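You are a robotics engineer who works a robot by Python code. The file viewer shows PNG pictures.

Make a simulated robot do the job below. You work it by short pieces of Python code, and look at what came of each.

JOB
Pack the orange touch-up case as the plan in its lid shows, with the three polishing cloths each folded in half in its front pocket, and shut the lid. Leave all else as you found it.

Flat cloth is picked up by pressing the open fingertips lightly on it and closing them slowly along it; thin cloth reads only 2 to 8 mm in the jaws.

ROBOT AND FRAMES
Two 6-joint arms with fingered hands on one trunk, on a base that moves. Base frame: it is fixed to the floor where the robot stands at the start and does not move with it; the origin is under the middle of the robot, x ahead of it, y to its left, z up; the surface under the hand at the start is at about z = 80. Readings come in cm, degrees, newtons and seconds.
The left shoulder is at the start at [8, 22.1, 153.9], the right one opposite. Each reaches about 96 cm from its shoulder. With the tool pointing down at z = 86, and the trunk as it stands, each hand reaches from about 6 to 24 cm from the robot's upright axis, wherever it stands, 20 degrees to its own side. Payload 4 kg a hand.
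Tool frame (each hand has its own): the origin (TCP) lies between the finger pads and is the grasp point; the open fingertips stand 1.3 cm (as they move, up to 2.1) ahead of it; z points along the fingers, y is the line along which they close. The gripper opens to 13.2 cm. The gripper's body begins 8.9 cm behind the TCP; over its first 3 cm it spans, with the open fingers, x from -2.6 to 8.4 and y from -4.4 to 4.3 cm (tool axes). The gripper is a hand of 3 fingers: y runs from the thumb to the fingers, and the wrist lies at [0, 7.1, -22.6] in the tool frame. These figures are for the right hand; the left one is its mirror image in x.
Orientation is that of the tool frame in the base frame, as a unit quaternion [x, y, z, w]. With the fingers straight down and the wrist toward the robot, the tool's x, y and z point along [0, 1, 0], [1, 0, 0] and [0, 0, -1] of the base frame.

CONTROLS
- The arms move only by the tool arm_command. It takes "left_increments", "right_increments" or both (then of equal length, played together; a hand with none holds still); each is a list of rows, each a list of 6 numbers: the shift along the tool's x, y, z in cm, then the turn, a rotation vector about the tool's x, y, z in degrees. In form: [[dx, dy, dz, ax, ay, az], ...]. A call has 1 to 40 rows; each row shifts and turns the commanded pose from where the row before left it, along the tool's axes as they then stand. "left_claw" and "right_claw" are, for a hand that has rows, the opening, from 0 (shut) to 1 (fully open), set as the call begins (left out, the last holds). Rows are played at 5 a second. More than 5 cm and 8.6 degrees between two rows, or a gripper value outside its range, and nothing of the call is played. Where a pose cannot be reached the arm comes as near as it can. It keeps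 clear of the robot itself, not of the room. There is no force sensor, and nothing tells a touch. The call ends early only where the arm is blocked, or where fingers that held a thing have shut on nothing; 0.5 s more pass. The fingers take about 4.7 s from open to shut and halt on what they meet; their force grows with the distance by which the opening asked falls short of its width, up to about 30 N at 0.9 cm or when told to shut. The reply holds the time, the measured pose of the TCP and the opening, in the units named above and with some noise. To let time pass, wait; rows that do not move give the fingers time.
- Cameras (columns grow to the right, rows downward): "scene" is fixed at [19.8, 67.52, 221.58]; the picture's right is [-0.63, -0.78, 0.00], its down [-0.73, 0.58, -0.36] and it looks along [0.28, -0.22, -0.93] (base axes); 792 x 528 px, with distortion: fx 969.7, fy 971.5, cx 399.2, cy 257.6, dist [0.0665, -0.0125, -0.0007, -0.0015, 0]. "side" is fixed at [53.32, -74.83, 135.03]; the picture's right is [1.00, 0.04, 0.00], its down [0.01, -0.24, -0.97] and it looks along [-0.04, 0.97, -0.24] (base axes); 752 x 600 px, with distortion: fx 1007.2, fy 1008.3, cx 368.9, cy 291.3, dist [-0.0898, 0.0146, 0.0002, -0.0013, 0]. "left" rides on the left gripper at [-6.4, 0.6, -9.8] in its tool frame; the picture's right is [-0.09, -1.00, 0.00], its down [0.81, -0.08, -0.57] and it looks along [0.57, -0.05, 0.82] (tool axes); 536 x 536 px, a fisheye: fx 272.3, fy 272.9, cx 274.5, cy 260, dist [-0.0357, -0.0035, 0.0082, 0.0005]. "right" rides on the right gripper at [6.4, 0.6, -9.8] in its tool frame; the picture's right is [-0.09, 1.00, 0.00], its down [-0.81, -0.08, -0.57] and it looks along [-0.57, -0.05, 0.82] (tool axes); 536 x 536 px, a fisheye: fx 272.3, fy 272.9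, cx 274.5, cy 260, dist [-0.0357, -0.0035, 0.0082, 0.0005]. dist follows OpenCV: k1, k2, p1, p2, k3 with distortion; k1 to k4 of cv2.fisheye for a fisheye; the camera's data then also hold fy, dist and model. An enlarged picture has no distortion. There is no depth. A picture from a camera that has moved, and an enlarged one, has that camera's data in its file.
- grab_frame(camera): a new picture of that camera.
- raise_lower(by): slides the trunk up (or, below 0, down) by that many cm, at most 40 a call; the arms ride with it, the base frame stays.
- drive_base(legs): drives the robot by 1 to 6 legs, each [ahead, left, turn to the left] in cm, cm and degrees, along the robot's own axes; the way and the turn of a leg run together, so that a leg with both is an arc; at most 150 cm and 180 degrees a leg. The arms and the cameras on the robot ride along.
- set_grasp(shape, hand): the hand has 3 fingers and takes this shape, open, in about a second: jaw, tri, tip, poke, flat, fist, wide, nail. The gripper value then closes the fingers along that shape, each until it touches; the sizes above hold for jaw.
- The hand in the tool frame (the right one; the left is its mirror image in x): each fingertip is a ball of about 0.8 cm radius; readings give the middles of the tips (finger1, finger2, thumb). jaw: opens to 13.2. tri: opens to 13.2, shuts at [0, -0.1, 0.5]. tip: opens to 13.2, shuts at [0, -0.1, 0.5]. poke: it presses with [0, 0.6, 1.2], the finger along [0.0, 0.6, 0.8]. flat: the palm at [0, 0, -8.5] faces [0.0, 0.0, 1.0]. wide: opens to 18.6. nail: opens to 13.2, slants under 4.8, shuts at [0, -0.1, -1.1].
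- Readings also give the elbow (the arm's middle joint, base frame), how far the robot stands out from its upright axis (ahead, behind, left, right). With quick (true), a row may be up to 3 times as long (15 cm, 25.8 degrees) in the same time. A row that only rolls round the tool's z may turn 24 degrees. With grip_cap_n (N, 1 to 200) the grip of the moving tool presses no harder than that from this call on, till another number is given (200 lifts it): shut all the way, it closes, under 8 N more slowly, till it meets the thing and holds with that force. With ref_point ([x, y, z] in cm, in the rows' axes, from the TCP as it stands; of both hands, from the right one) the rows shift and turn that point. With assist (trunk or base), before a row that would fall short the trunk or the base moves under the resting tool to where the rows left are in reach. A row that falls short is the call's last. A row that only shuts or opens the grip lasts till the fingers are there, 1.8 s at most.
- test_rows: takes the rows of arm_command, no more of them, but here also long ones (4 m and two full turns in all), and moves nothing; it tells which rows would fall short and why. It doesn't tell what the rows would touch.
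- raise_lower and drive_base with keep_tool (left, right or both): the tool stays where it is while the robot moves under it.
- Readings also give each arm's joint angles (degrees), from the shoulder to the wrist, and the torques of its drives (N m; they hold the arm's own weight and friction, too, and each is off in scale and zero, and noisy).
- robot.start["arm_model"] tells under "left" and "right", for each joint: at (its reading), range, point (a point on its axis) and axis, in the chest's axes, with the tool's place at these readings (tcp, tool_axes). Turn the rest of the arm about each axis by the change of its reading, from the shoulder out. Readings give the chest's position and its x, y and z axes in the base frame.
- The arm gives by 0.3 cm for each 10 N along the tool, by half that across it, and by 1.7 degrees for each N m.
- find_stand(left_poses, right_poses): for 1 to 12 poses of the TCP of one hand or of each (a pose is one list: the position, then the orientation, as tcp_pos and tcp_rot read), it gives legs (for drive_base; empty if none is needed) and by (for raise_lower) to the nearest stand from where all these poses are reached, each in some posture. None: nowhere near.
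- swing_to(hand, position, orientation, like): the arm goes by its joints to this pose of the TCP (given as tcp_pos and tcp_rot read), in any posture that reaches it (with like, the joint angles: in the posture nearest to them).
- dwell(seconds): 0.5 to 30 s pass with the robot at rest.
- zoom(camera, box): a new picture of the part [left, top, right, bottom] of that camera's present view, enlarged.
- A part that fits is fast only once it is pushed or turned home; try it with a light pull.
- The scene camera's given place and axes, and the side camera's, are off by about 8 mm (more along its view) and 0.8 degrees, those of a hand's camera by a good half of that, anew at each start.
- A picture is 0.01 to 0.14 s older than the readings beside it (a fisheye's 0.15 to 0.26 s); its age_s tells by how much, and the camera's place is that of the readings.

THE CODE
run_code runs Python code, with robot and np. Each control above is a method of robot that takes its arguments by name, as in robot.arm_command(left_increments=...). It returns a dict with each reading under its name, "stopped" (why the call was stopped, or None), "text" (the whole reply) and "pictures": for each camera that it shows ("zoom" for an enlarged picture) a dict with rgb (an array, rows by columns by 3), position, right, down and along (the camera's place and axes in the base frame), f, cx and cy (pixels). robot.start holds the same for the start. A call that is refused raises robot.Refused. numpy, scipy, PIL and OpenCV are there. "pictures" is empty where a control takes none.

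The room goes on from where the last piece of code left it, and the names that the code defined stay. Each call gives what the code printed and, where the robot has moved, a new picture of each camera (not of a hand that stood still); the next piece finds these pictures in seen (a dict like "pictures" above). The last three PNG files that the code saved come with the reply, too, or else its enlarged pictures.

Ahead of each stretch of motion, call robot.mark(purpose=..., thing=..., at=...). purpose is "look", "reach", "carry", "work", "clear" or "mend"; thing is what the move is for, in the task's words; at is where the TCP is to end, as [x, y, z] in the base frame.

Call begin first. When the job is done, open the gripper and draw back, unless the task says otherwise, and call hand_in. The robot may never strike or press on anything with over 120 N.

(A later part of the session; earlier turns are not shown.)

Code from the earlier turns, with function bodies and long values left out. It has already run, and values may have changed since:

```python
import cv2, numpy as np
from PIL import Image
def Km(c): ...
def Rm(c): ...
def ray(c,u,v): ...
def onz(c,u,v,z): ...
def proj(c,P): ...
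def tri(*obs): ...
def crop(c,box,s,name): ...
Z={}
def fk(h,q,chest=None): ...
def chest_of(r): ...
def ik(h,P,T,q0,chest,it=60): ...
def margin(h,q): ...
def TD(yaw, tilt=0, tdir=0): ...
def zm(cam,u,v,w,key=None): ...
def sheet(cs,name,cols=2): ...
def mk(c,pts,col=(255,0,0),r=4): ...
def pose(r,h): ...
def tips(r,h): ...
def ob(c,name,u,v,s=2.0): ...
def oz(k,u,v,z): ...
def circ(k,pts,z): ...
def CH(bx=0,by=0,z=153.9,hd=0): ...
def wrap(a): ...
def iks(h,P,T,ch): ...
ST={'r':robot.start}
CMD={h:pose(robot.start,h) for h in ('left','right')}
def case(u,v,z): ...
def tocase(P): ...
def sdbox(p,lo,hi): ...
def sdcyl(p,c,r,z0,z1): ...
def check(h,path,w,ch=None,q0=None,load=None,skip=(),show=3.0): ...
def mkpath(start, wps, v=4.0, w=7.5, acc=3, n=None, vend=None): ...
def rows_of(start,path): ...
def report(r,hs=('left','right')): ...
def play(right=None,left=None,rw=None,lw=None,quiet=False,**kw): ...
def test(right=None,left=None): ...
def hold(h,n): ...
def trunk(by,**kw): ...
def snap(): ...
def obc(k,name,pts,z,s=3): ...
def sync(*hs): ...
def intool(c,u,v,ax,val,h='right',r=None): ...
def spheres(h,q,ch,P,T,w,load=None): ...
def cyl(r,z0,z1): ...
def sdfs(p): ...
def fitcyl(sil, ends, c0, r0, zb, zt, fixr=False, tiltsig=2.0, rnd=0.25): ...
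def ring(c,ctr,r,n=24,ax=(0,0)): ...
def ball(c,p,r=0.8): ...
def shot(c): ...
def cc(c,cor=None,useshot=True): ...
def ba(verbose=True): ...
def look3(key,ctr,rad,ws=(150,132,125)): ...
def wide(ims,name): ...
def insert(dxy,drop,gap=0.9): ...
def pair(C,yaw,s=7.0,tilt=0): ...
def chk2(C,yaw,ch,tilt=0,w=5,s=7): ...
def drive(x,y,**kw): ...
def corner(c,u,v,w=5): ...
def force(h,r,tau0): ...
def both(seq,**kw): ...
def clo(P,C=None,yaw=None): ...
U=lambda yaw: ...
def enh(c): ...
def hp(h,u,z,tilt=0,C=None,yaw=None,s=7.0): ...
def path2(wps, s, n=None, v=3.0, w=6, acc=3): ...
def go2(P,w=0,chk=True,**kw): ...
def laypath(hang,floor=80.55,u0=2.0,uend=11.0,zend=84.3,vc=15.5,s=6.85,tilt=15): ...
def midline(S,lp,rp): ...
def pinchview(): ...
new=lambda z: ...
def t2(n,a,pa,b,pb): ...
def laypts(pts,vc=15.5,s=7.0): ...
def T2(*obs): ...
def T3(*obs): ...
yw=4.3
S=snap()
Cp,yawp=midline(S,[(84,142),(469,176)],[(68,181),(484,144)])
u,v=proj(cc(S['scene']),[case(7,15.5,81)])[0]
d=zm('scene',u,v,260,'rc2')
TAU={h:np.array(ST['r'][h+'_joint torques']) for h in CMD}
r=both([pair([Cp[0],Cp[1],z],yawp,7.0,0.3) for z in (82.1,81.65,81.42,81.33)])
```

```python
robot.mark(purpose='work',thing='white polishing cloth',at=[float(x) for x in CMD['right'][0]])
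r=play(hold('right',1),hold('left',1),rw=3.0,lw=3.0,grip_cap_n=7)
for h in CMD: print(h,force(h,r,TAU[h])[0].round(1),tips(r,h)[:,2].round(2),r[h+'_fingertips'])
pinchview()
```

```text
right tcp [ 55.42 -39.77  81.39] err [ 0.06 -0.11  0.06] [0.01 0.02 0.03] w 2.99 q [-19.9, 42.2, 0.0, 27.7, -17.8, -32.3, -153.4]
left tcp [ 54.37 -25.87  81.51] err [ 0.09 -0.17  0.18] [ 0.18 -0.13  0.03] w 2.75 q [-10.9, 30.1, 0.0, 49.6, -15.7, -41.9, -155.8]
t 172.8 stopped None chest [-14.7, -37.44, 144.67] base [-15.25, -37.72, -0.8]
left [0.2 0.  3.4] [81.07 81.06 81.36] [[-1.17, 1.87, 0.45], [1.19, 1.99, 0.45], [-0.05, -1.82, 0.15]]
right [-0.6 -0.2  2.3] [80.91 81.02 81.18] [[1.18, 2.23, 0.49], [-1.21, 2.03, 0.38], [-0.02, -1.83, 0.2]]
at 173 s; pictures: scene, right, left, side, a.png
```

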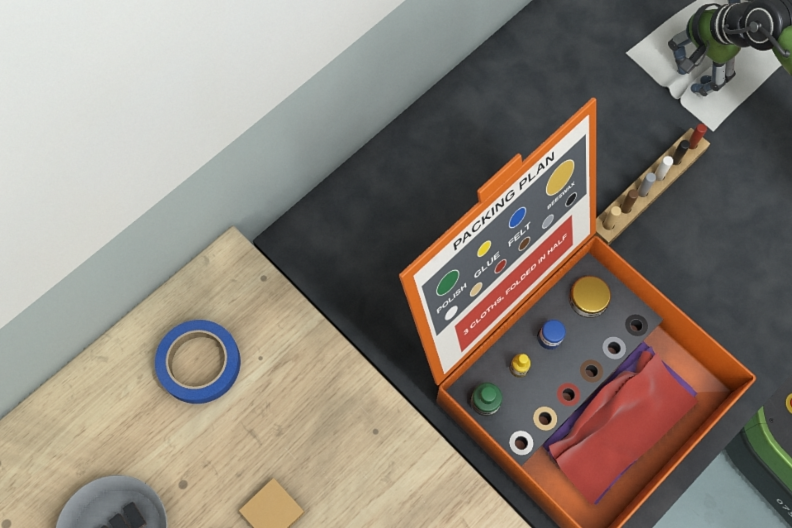

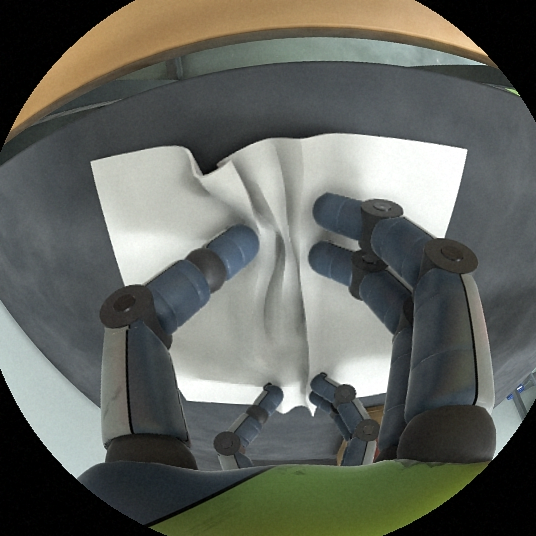

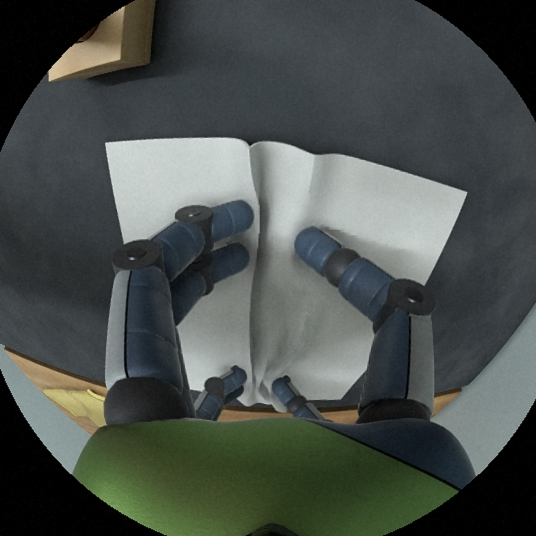

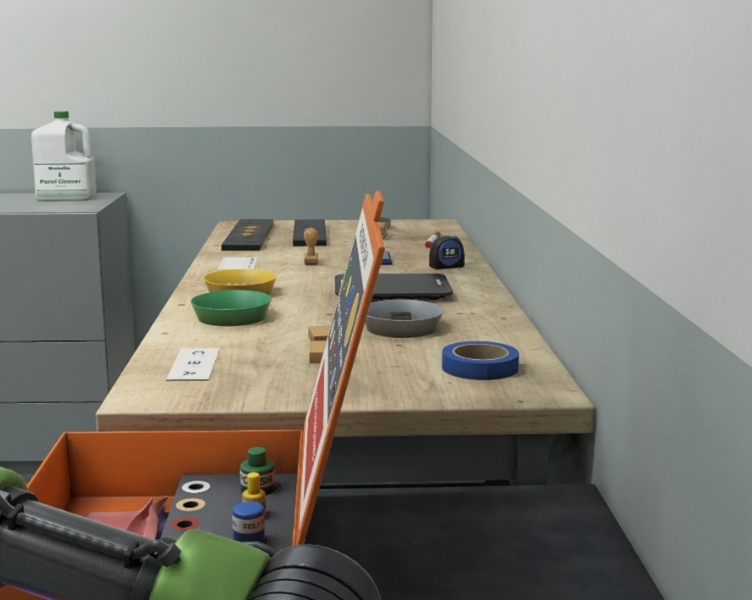

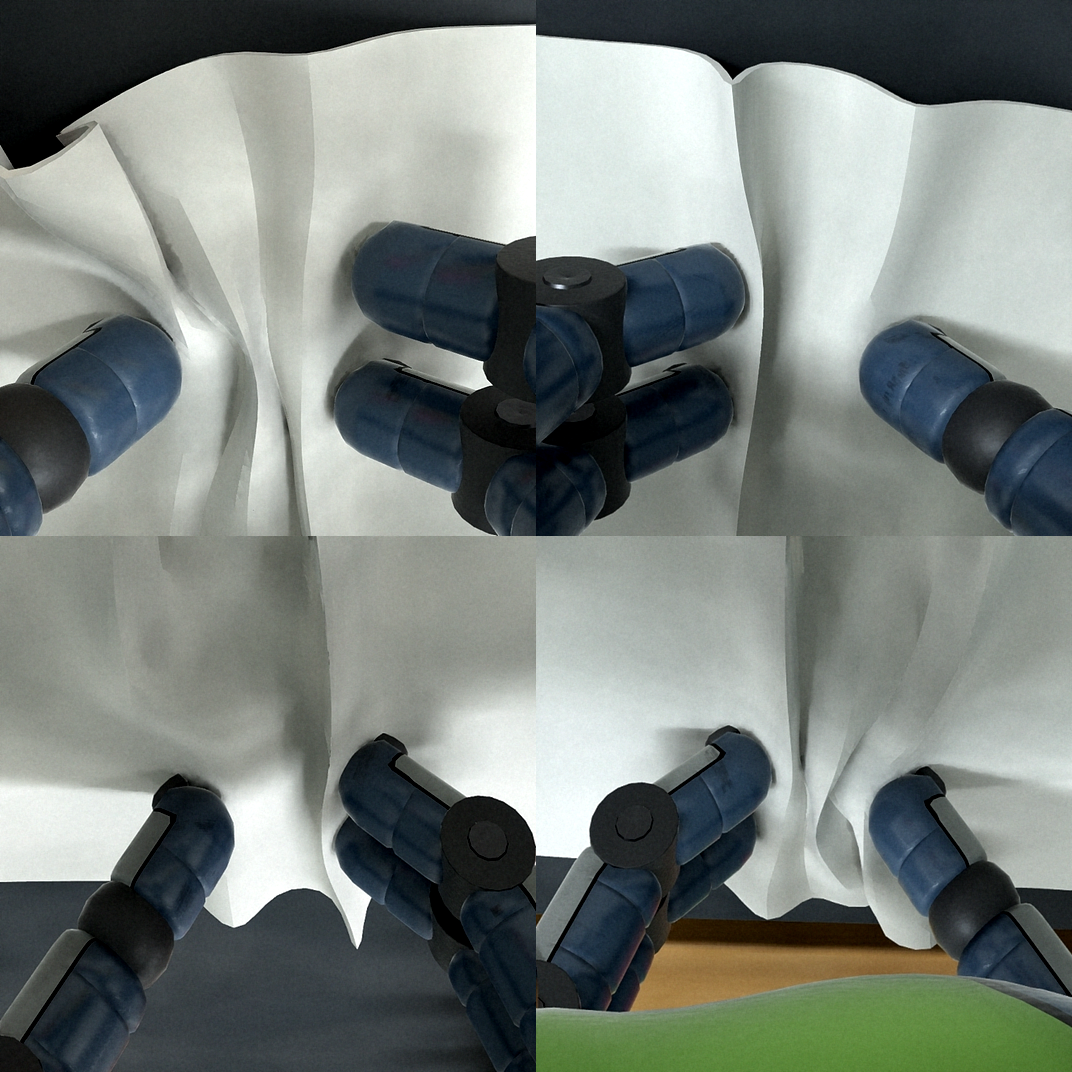

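```python
S=snap()
C2,y2=midline(S,[(106,143),(467,192)],[(91,161),(467,150)]); print(C2,y2, U(yawp)@(C2-Cp))
a=zm('right',235,190,130,'w1'); b=zm('right',270,300,130,'w2'); c=zm('left',285,385,90,'w3'); d=zm('scene',690,60,132,'w4')
sheet([enh(a),enh(b),enh(c)],'a.png',3); Image.fromarray(enh(d)).save('b.png')
```

```text
[[ 44.91 -21.87  80.1 ]
 [ 64.48 -21.14  80.1 ]
 [ 64.35 -44.02  80.1 ]
 [ 46.24 -44.4   80.1 ]] 19.579706578649088 18.116517131681565 22.716516581361727
[ 55.   -32.86   0.  ] 1.5175558408653613 0.15709210941427598
at 173 s; pictures: a.png, b.png
```

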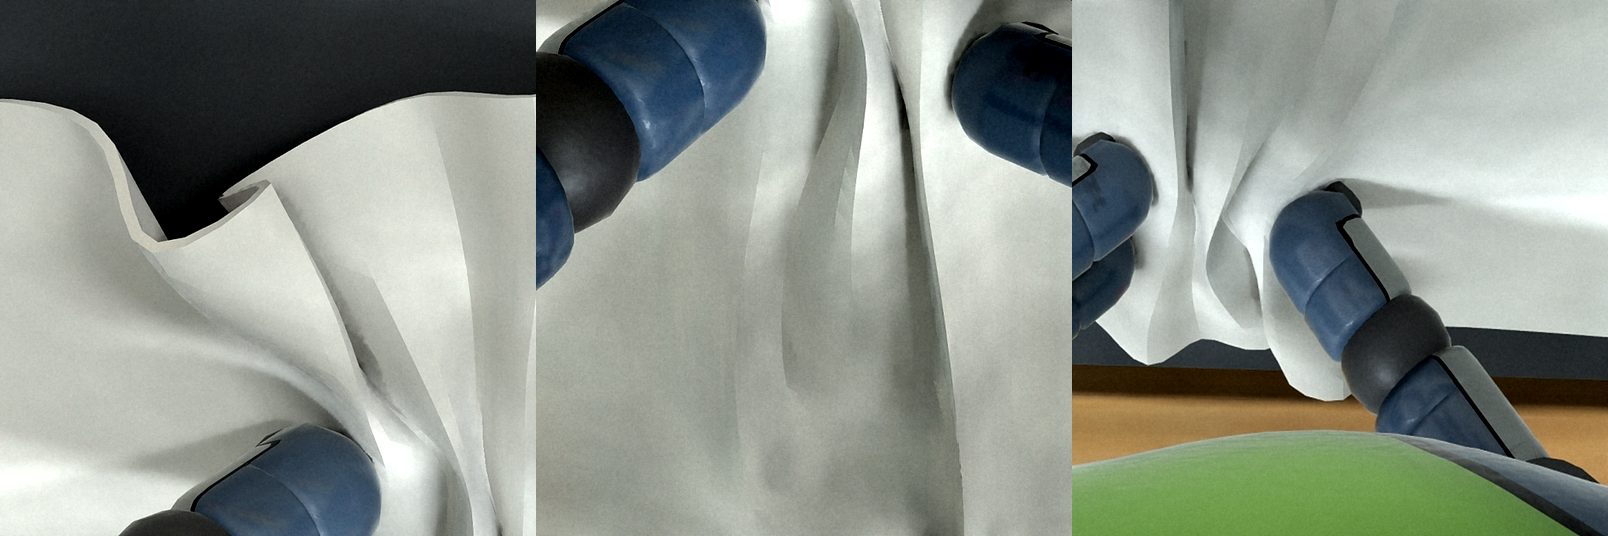

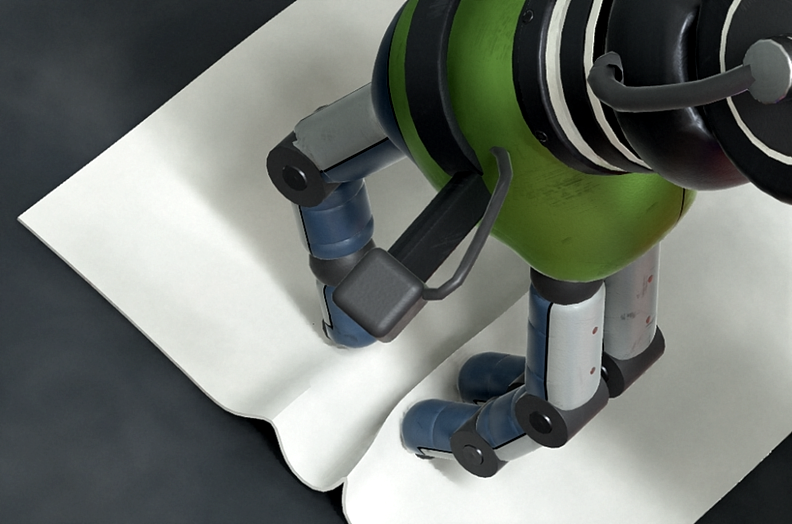

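```python
b=zm('left',275,215,170,'w5'); e=zm('right',290,380,110,'w6')
def T4(*obs):
    p,e=tri(*[(cc(Z[k]),u,v) for k,u,v in obs]); d=p-Cp; print(np.array([d@U(yawp),d@U(yawp+90),p[2]]).round(2),e); return p
T4(('w5',915-536,105),('w4',272,420),('w6',230,925-536))
T4(('w5',735-536,80),('w4',345,483),('w6',355,945-536))
T4(('w5',790-536,62),('w4',322,490),('w6',295,888-536))
T4(('w5',690-536,50),('w4',350,520))
for p in tips(ST['r'],'left'): d=p-Cp; print(np.array([d@U(yawp),d@U(yawp+90),p[2]]).round(2))
for p in tips(ST['r'],'right'): d=p-Cp; print(np.array([d@U(yawp),d@U(yawp+90),p[2]]).round(2))
f=zm('left',300,250,90,'w7'); g=zm('right',280,395,70,'w8'); wide([enh(f),enh(g)],'a.png')
```

```text
[ 1.19 11.17 81.09] [0.08, 0.06, 0.03]
[-1.48 11.4  81.48] [0.11, 0.06, 0.06]
[-0.66 11.37 80.26] [0.09, 0.37, 0.36]
[-2.14 11.47 80.27] [0.04, 0.04]
[-1.8   8.   81.07]
[-1.92  5.64 81.06]
[ 1.89  6.88 81.36]
[-2.19 -8.29 80.91]
[-1.99 -5.9  81.02]
[ 1.88 -7.09 81.18]
at 173 s; pictures: a.png
```

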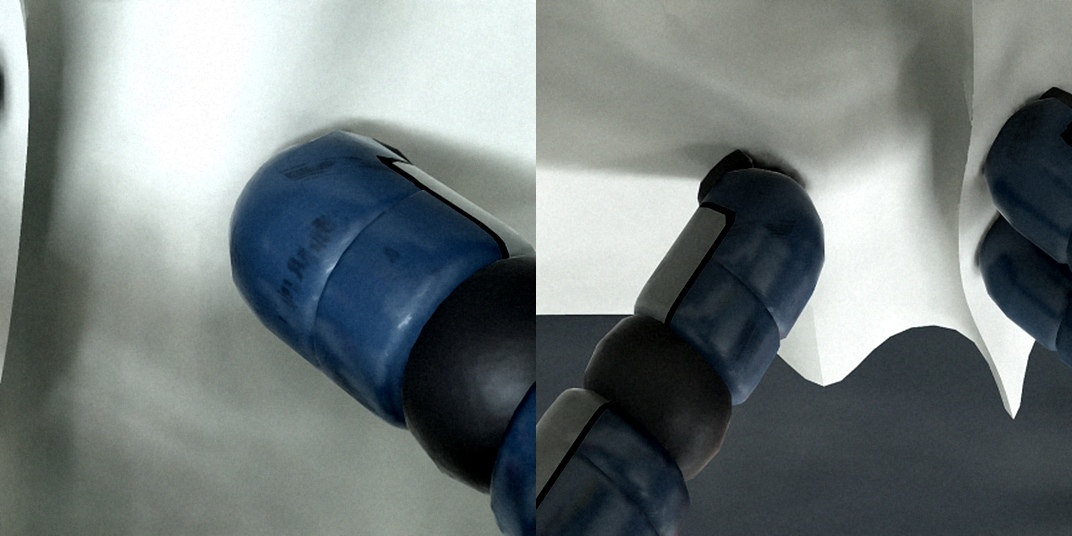

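```python
robot.mark(purpose='mend',thing='white polishing cloth',at=[float(x) for x in hp('left',0.65,81.33,-0.5)[0]])
r=play(None,[hp('left',0,81.8,0.3),hp('left',0,82.15,0.3)])
r=play(None,[hp('left',0.25,82.3,0),hp('left',0.55,82.3,-0.5),hp('left',0.65,82.1,-0.5),hp('left',0.65,81.7,-0.5),hp('left',0.65,81.45,-0.5),hp('left',0.65,81.35,-0.5)],lw=4.2)
for h in CMD: print(h,force(h,r,TAU[h])[0].round(1),tips(r,h)[:,2].round(2),r[h+'_fingertips'])
for p in tips(ST['r'],'left'): d=p-Cp; print(np.array([d@U(yawp),d@U(yawp+90),p[2]]).round(2))
pinchview()
```

```text
left tcp [ 54.26 -25.83  82.26] err [-0.02 -0.13  0.11] [0.17 0.03 0.03] w 3.06 q [-10.9, 29.5, 0.0, 51.9, -15.1, -43.7, -156.6]
t 174.1 stopped None chest [-14.73, -37.43, 144.67] base [-15.25, -37.72, -0.8]
left tcp [ 54.91 -25.82  81.53] err [-0.02 -0.17  0.18] [0.22 0.1  0.03] w 4.25 q [-10.8, 31.0, 0.0, 47.9, -16.2, -40.7, -155.5]
t 175.8 stopped None chest [-14.76, -37.44, 144.67] base [-15.25, -37.72, -0.8]
left [-3.6 -1.7  3.9] [81.01 81.01 81.19] [[-1.21, 2.84, 0.5], [1.22, 2.84, 0.49], [-0.08, -3.02, 0.36]]
right [-2.1 -0.2  4.9] [80.97 81.03 81.22] [[1.18, 2.06, 0.53], [-1.24, 1.87, 0.47], [0.02, -1.75, 0.27]]
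[-2.22  8.05 81.01]
[-2.22  5.62 81.01]
[ 3.64  6.92 81.19]
at 176 s; pictures: scene, left, side, a.png
```

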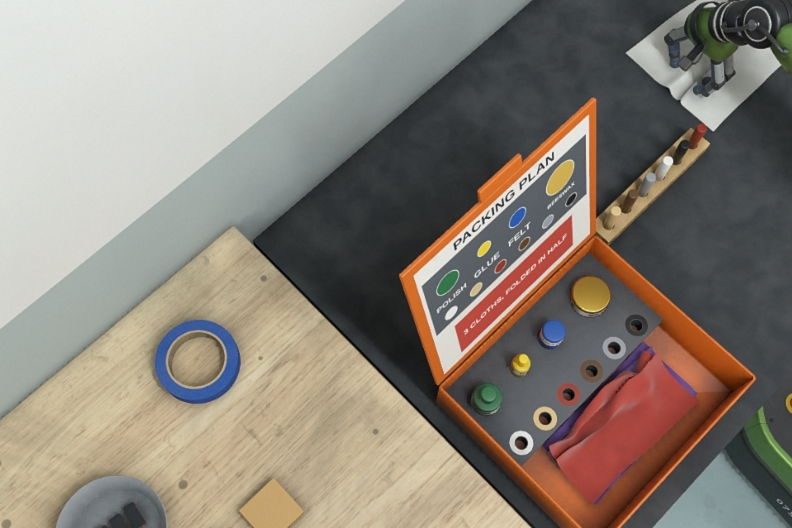

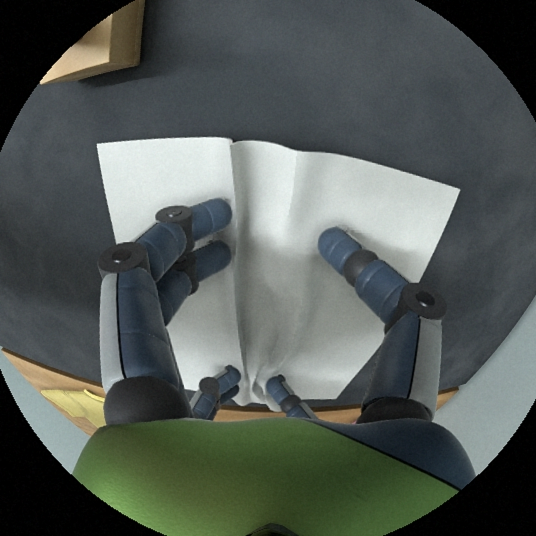

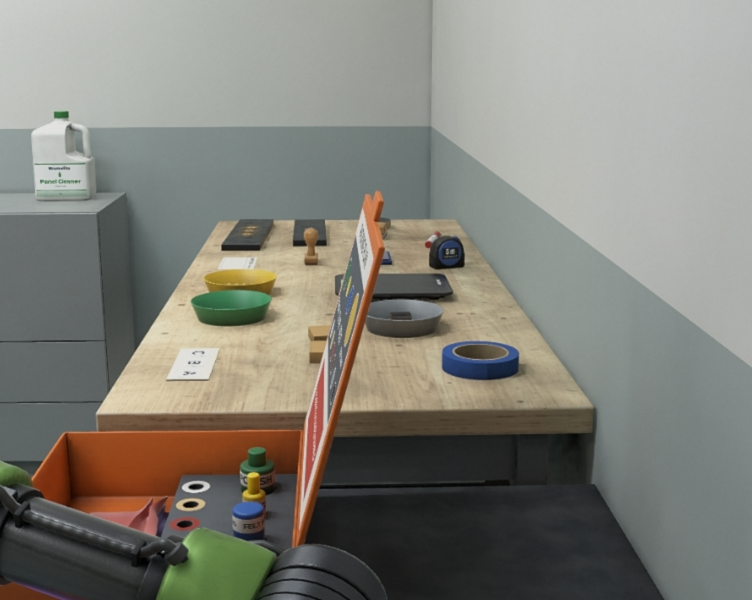

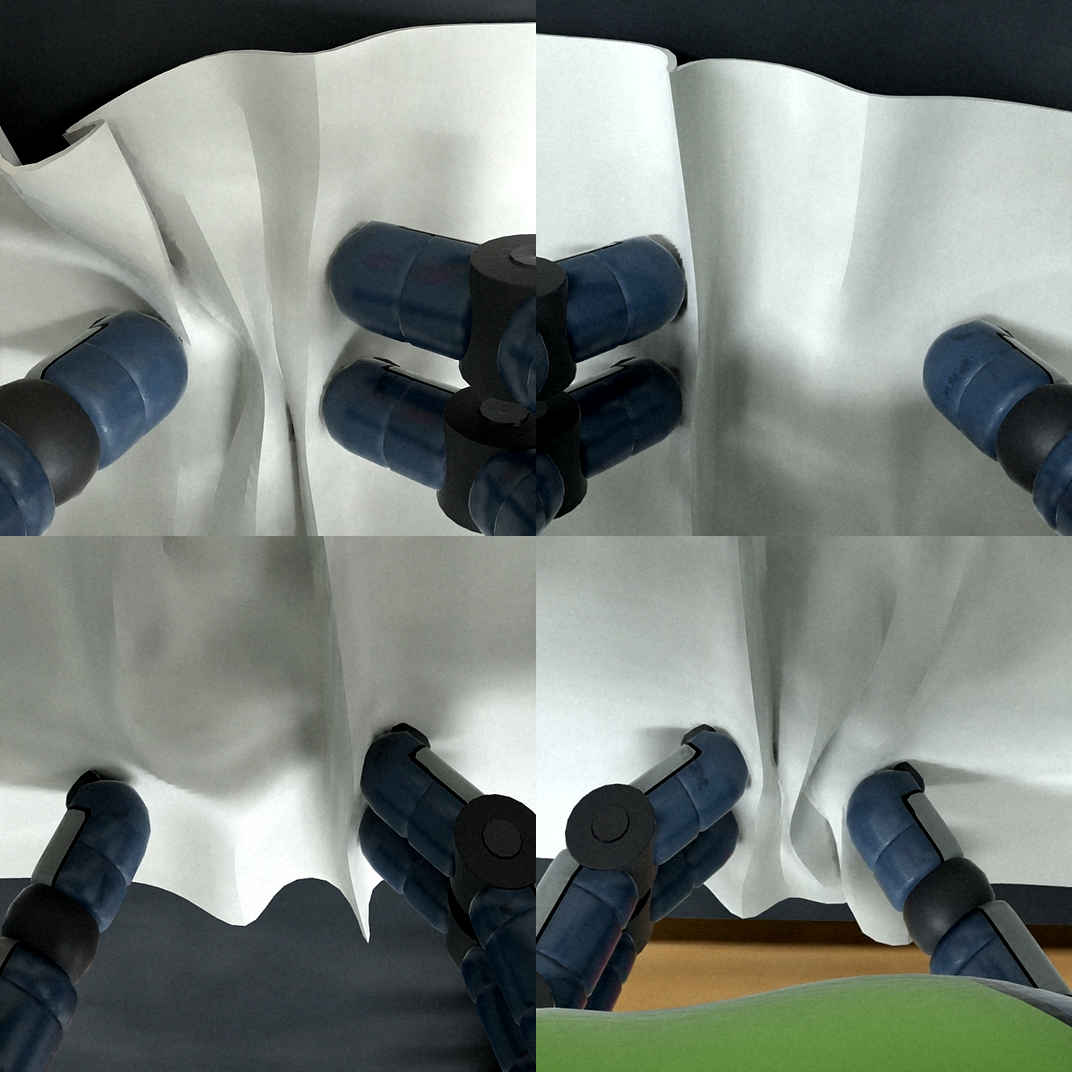

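```python
robot.mark(purpose='work',thing='white polishing cloth',at=[float(x) for x in hp('left',-0.1,81.35,-0.5)[0]])
r=play(None,[hp('left',u,81.35,-0.5) for u in (0.5,0.3,0.1,-0.05,-0.1)],lw=2.4,grip_cap_n=7)
for h in CMD: print(h,force(h,r,TAU[h])[0].round(1),tips(r,h)[:,2].round(2),r[h+'_fingertips'])
for p in tips(ST['r'],'left'): d=p-Cp; print(np.array([d@U(yawp),d@U(yawp+90),p[2]]).round(2))
pinchview()
```

```text
left tcp [ 54.15 -25.86  81.44] err [-0.03 -0.15  0.09] [0.14 0.18 0.03] w 1.94 q [-11.0, 29.3, 0.0, 50.6, -16.1, -41.8, -155.6]
t 177.4 stopped None chest [-14.74, -37.43, 144.67] base [-15.25, -37.72, -0.8]
left [-2.1 -0.1  1.8] [81.05 81.07 81.31] [[-1.23, 1.61, 0.38], [1.26, 1.72, 0.36], [-0.01, -1.31, 0.14]]
right [-2.1 -0.5  5. ] [80.97 81.03 81.22] [[1.18, 2.06, 0.53], [-1.24, 1.87, 0.47], [0.02, -1.75, 0.27]]
[-1.75  8.08 81.05]
[-1.86  5.59 81.07]
[ 1.16  6.86 81.31]
at 178 s; pictures: scene, left, side, a.png
```

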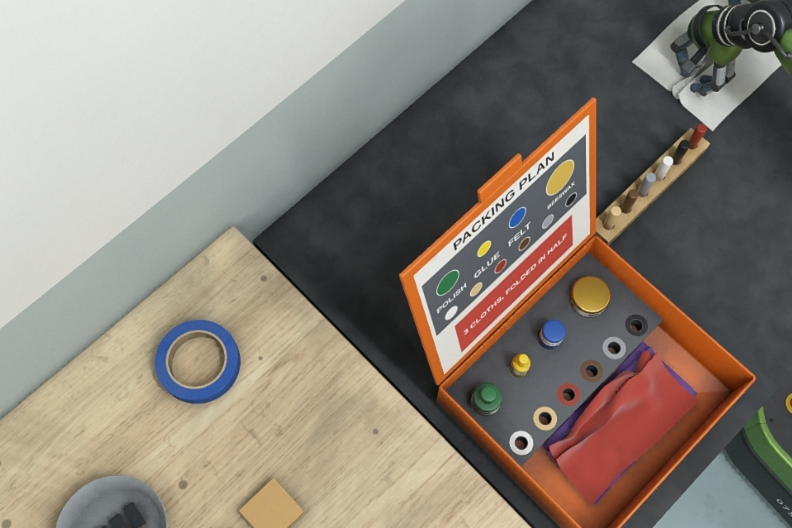

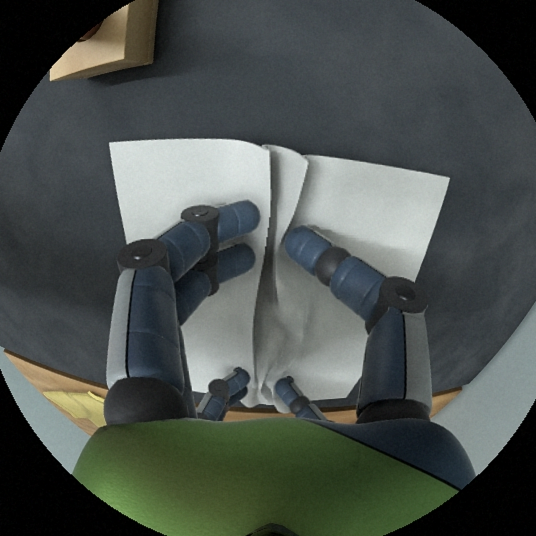

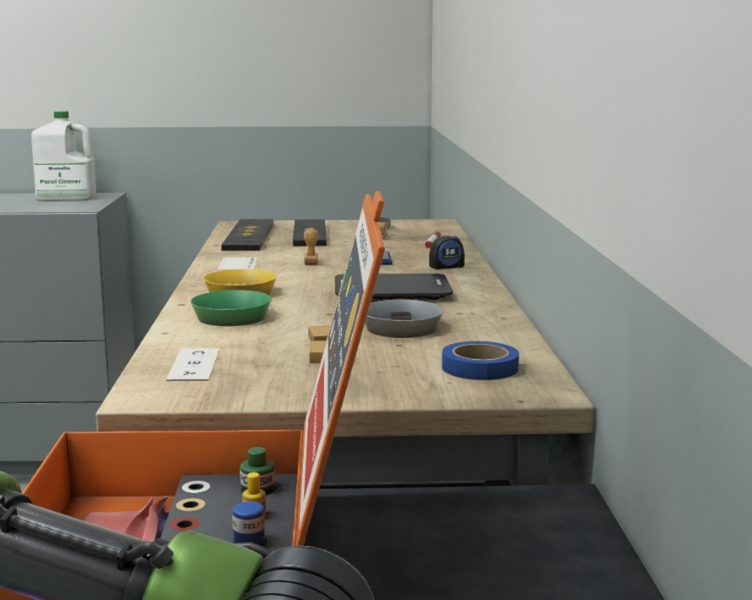

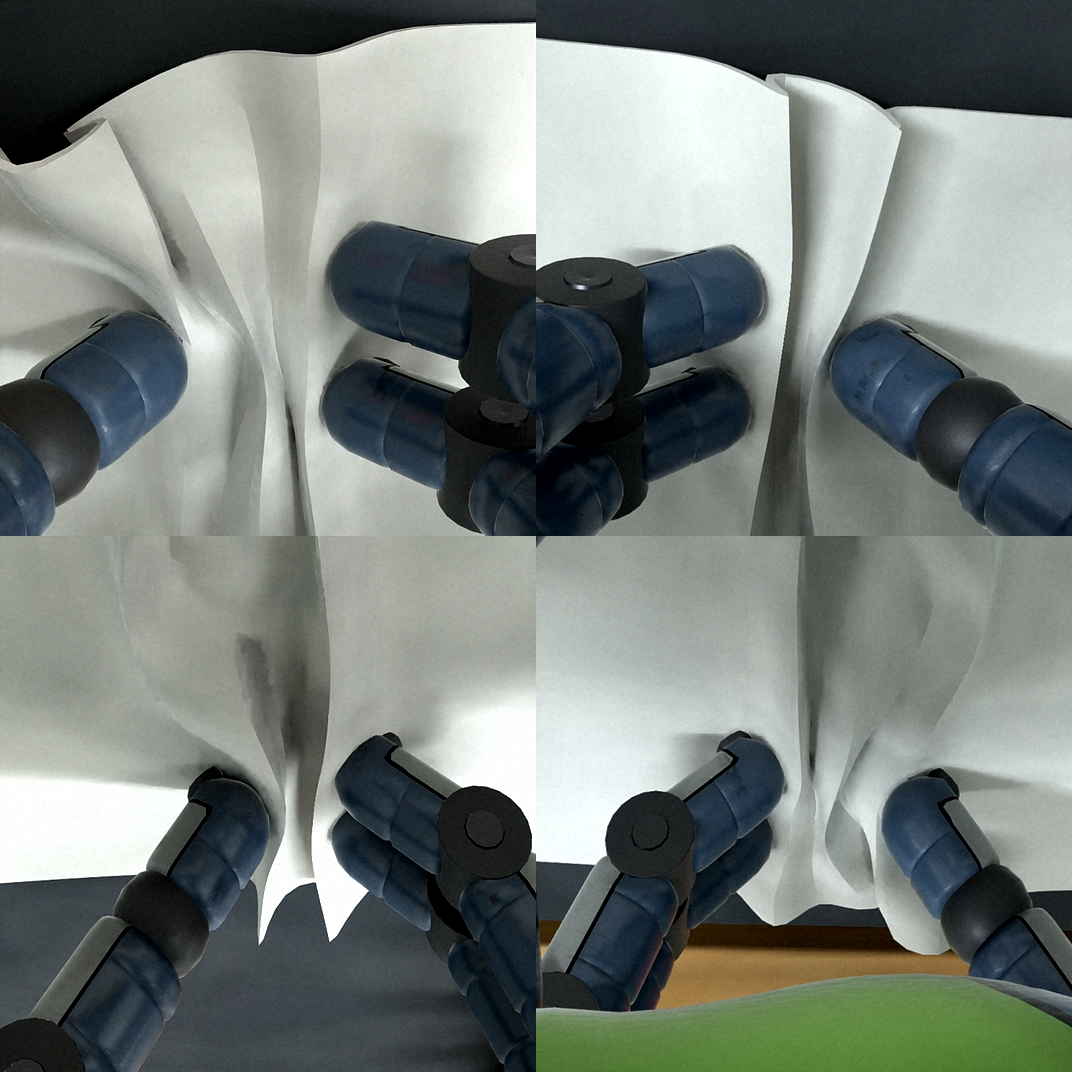

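```python
r=play(hold('right',1),hold('left',1),rw=1.5,lw=1.5,grip_cap_n=7)
r=play(hold('right',1),hold('left',1),rw=0,lw=0,grip_cap_n=10)
for h in CMD: print(h,force(h,r,TAU[h])[0].round(1),tips(r,h)[:,2].round(2),r[h+'_fingertips'])
pinchview()
```

```text
right tcp [ 55.47 -39.77  81.34] err [ 0.11 -0.11  0.01] [ 0.02 -0.14  0.03] w 1.97 q [-19.9, 42.1, 0.0, 27.9, -17.9, -32.2, -153.3]
left tcp [ 54.2  -25.86  81.44] err [ 0.02 -0.15  0.09] [0.22 0.1  0.03] w 1.33 q [-11.0, 29.2, 0.0, 50.8, -16.1, -41.8, -155.6]
t 178.4 stopped None chest [-14.65, -37.43, 144.66] base [-15.25, -37.72, -0.8]
right tcp [ 55.43 -39.77  81.41] err [ 0.07 -0.11  0.08] [ 0.02 -0.14  0.03] w 0.99 q [-19.8, 42.1, 0.0, 28.0, -17.8, -32.3, -153.4]
left tcp [ 54.19 -25.89  81.5 ] err [ 0.01 -0.18  0.15] [0.22 0.1  0.03] w 0.68 q [-11.0, 29.3, 0.0, 50.8, -16.1, -41.8, -155.6]
t 179.5 stopped None chest [-14.71, -37.43, 144.68] base [-15.25, -37.72, -0.8]
left [-3.1 -0.7  3.8] [81.1  81.11 81.34] [[-1.21, 0.96, 0.4], [1.21, 0.98, 0.38], [0.01, -0.71, 0.17]]
right [1.1 0.2 1.5] [81.11 81.02 81.33] [[1.21, 1.01, 0.3], [-1.13, 1.06, 0.39], [0.03, -0.64, 0.08]]
at 180 s; pictures: scene, right, left, side, a.png
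```

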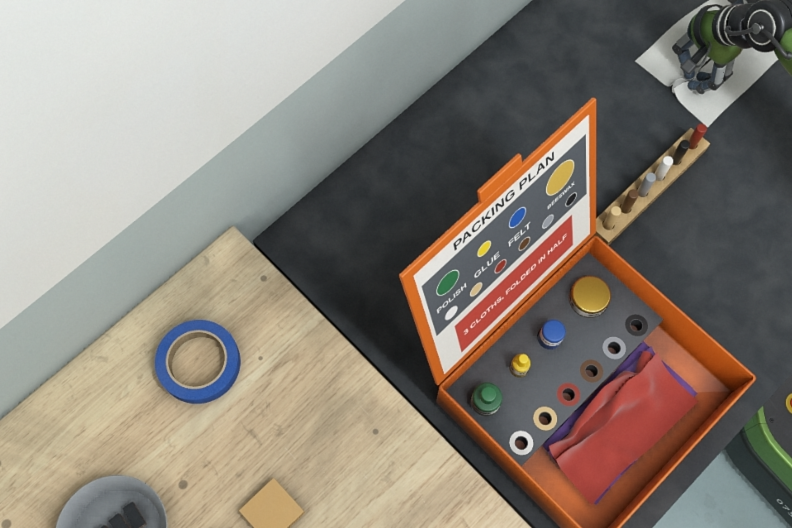

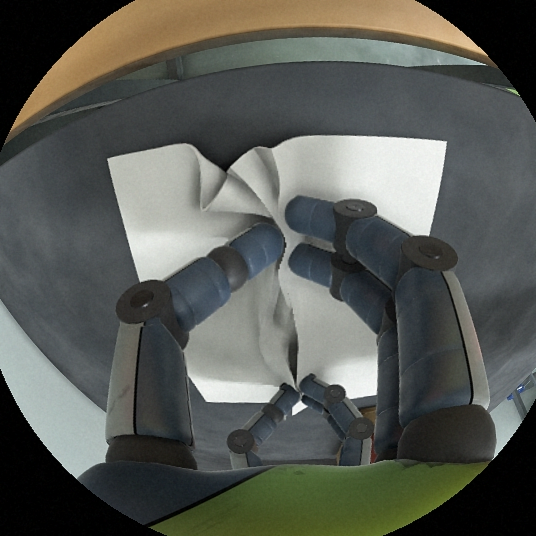

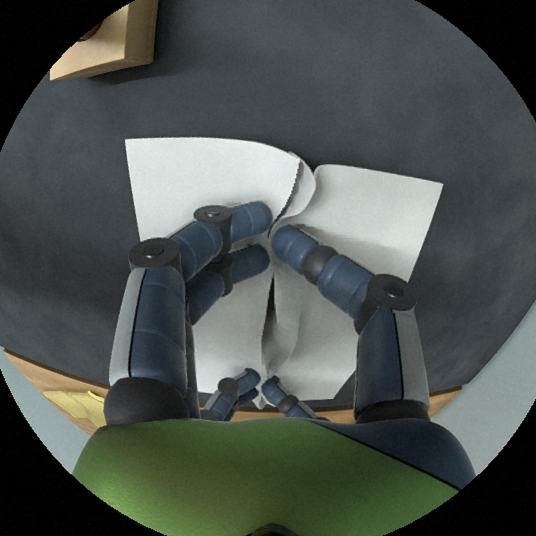

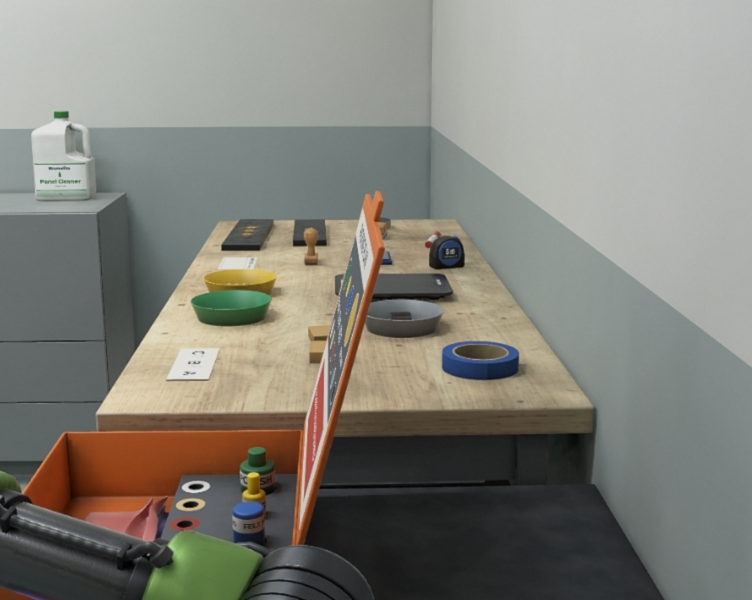

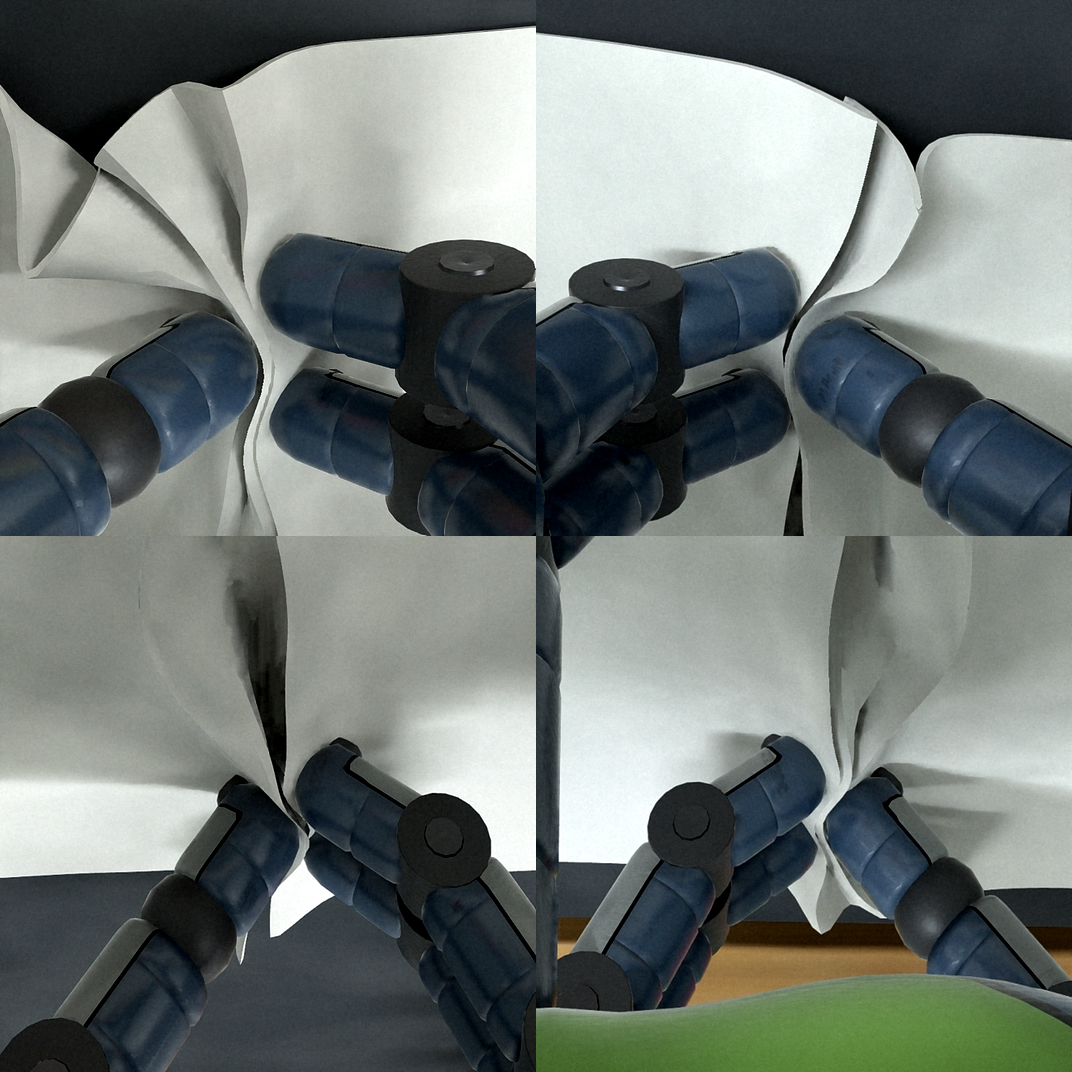

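```python
S=snap()
pts=[oz(S['left'],*corner(S['left'],*p),80.1) for p in [(125,139),(443,184)]]+[oz(S['right'],*corner(S['right'],*p),80.1) for p in [(107,158),(447,141)]]
for p in pts: d=p-Cp; print(np.array([d@U(yawp),d@U(yawp+90)]).round(2))
```

```text
[-7.86 11.6 ]
[ 8.54 10.8 ]
[  7.55 -11.89]
[ -8.08 -11.28]
at 180 s; pictures: none, as the robot has not moved
```

```python
robot.mark(purpose='carry',thing='white polishing cloth',at=[17,-42.5,100])
C0=Cp+U(yawp)*(-0.03)
seq=[pair([C0[0],C0[1],z],yawp,7.0,0.3) for z in (81.55,81.9,82.5,83.3,84.3,85.5,86.9,88.4,90,91.6)]
st={h:seq[-1][h] for h in CMD}
P={h:[s[h] for s in seq] for h in CMD}
wps=[([52.5,-33,95.5],yawp,0.3),([44,-33.8,98.5],yawp,1),([17,-35.6,100],4.6,6)]
Q={h:mkpath(st[h],[pair(c,y,7.0,t)[h] for c,y,t in wps],v=3.0,w=6,acc=1.5,vend=4,n=19) for h in CMD}
for h in CMD: P[h]+=Q[h]
print(np.round([np.linalg.norm(P['left'][i+1][0]-P['left'][i][0]) for i in range(len(P['left'])-1)],1))
for h in P: check(h,P[h],0.5,show=2)
r=play(P['right'][:10],P['left'][:10])
```

```text
[0.4 0.6 0.8 1.  1.2 1.4 1.5 1.6 1.6 0.8 2.5 2.5 2.5 2.5 2.5 2.5 2.5 2.5 2.5 2.5 2.5 2.5 2.5 2.5 2.2 1.6 0.9 0.3]
left 29 rows; ik err 0.00 margin 6 at 28 max dq 6.5 end q [ -35.  -18.    0.  141.  -21.  -95. -147.] {'table': (0.1, 'finger', 0)}
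right 29 rows; ik err 0.00 margin 8 at 13 max dq 7.6 end q [ -40.  -12.    0.  136.  -19.  -95. -151.] {'table': (0.1, 'finger', 0)}
right tcp [ 55.23 -39.81  91.61] err [-0.1  -0.15  0.01] [ 0.02 -0.14 -0.21] w 0.68 q [-19.9, 34.1, 0.0, 60.0, -11.6, -55.7, -161.8]
left tcp [ 54.17 -25.9   91.68] err [-0.08 -0.2   0.08] [0.17 0.03 0.03] w 0.54 q [-11.0, 27.1, 0.0, 71.6, -12.0, -60.6, -161.6]
t 182.1 stopped None chest [-14.65, -37.43, 144.67] base [-15.25, -37.72, -0.8]
at 182 s; pictures: scene, right, left, side
```

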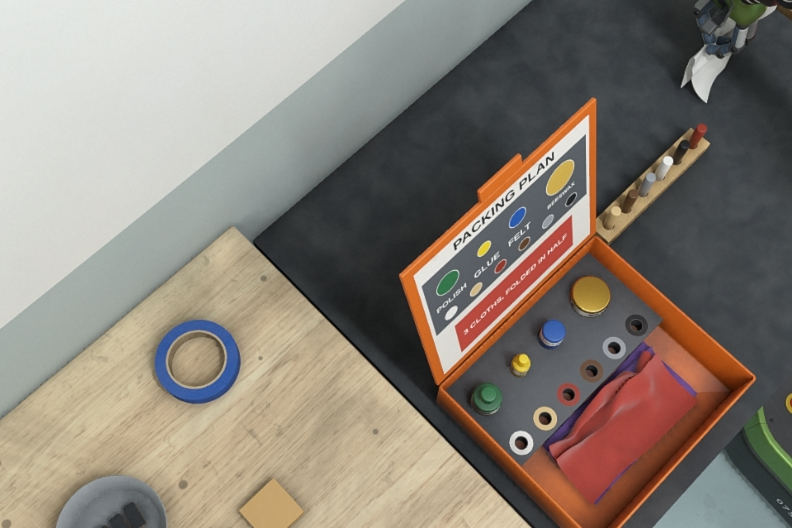

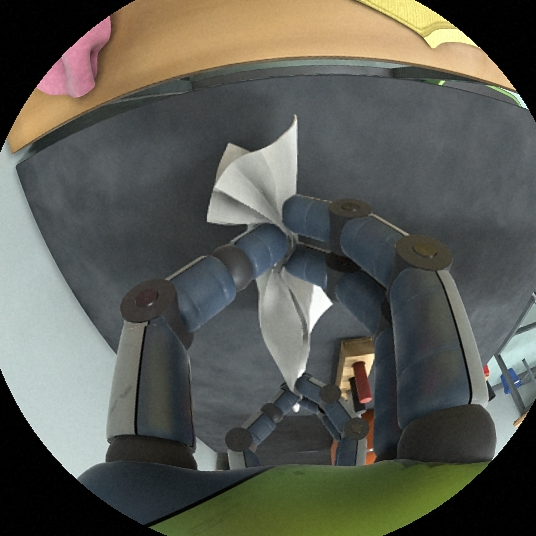

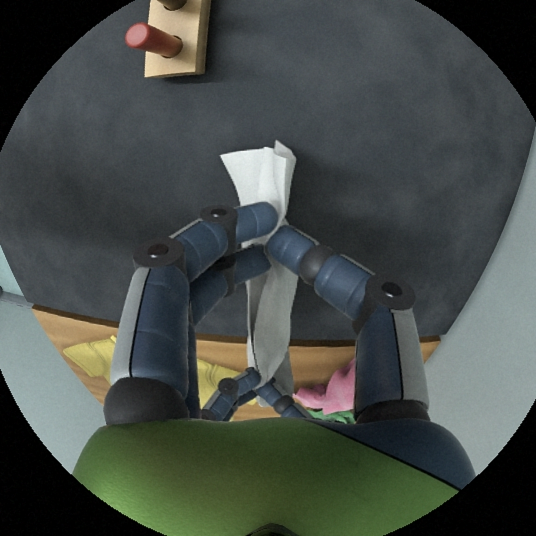

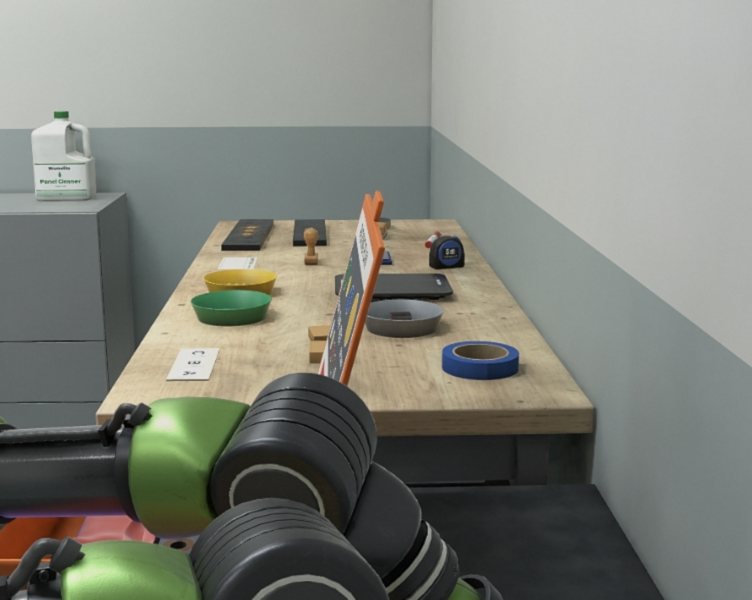

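```python
robot.mark(purpose='carry',thing='white polishing cloth',at=[float(x) for x in case(-5.4,8.7,100)])
r=play(P['right'][10:],P['left'][10:])
if not r['stopped']:
    r=drive(-22.4,20.0); sync()
    for h in CMD: print(tocase(CMD[h][0]).round(2))
```

```text
right tcp [ 17.58 -42.78 100.05] err [ 0.02 -0.2   0.05] [ 0.07  0.01 -0.14] w 0.68 q [-39.9, -12.5, 0.0, 136.5, -18.7, -94.8, -151.6]
left tcp [ 16.46 -28.93 100.06] err [ 0.02 -0.31  0.06] [ 0.16 -0.07 -0.14] w 0.54 q [-36.2, -17.3, 0.0, 140.5, -22.0, -95.8, -146.3]
t 187.2 stopped None chest [-14.99, -37.45, 144.67] base [-15.25, -37.72, -0.8]
left tcp [  9.53  27.43 100.03] err [-0.25 -0.64  0.03] [ 0.14 -0.07 -0.37] w 0.54 q [-36.1, -17.3, 0.0, 140.4, -22.0, -95.8, -146.3]
right tcp [10.5  13.57 99.99] err [-0.38 -0.55 -0.01] [ 0.05  0.01 -0.52] w 0.68 q [-40.0, -12.6, 0.0, 136.5, -18.8, -94.7, -151.5]
t 190.7 stopped None chest [-21.98, 19.04, 144.67] base [-21.92, 19.03, -0.9]
[ -2.04  20.49 100.03]
[-2.28  6.59 99.99]
at 191 s; pictures: scene, right, left, side
```

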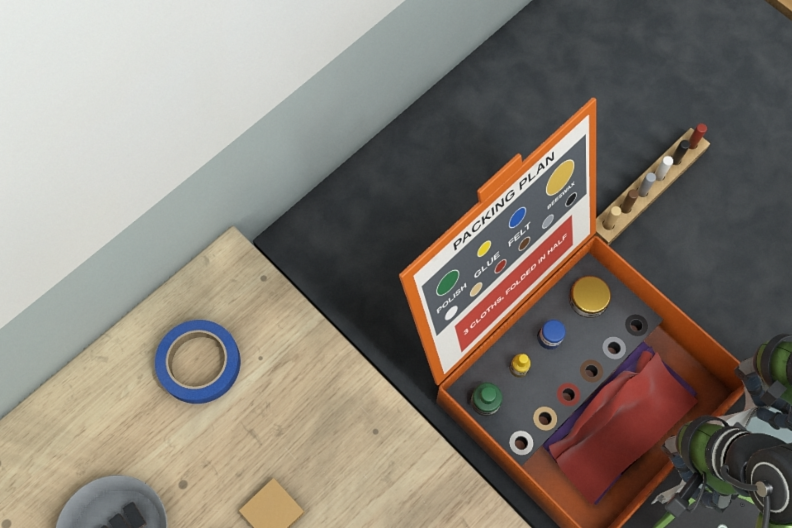

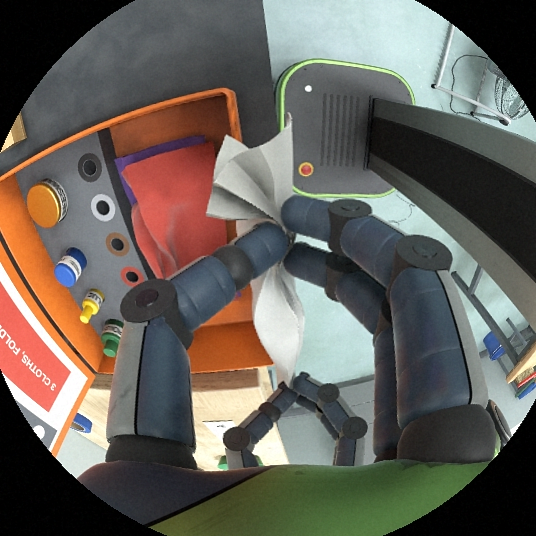

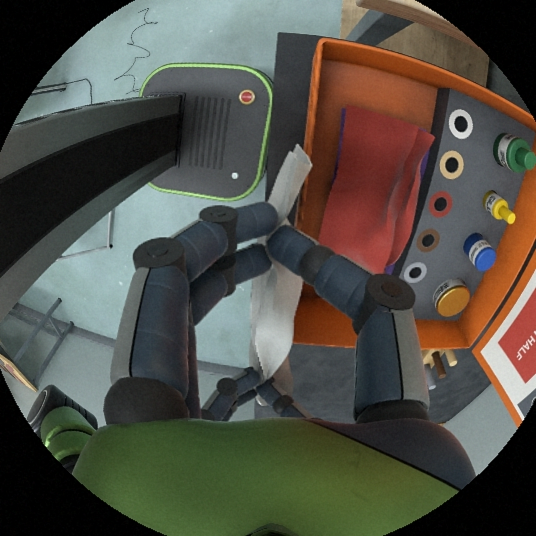

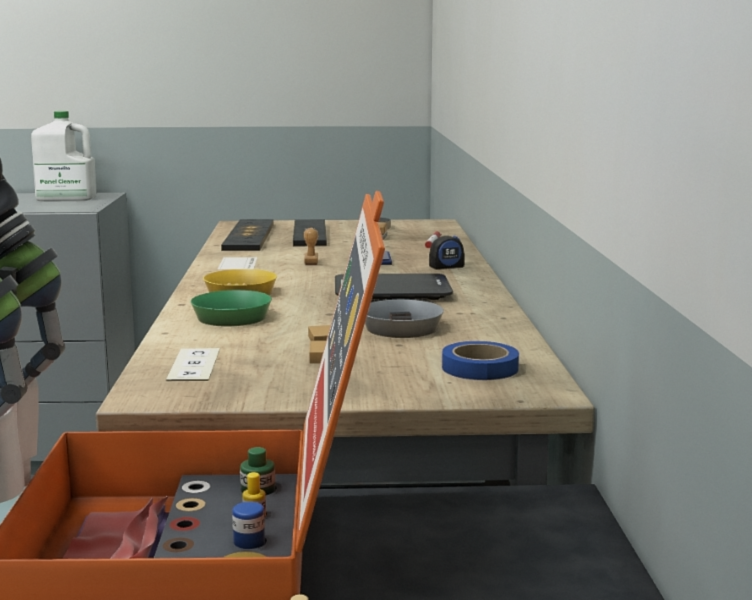

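```python
S=snap()
a=zm('right',265,190,150,'x1'); b=zm('left',285,200,150,'x2'); c=zm('side',80,440,160,'x3'); d=zm('scene',700,450,180,'x4')
wide([a,b],'a.png'); wide([enh(c),enh(d)],'b.png')
for k in (250,330,430,500):
    o,dv=ray(cc(S['side']),15,k); t=(20-o[1])/dv[1]; print(k,(o+t*dv).round(1))
```

```text
250 [ 13.5  20.  116.1]
330 [ 12.8  20.  107.8]
430 [11.9 20.  97. ]
500 [11.2 20.  89.1]
at 191 s; pictures: a.png, b.png
```

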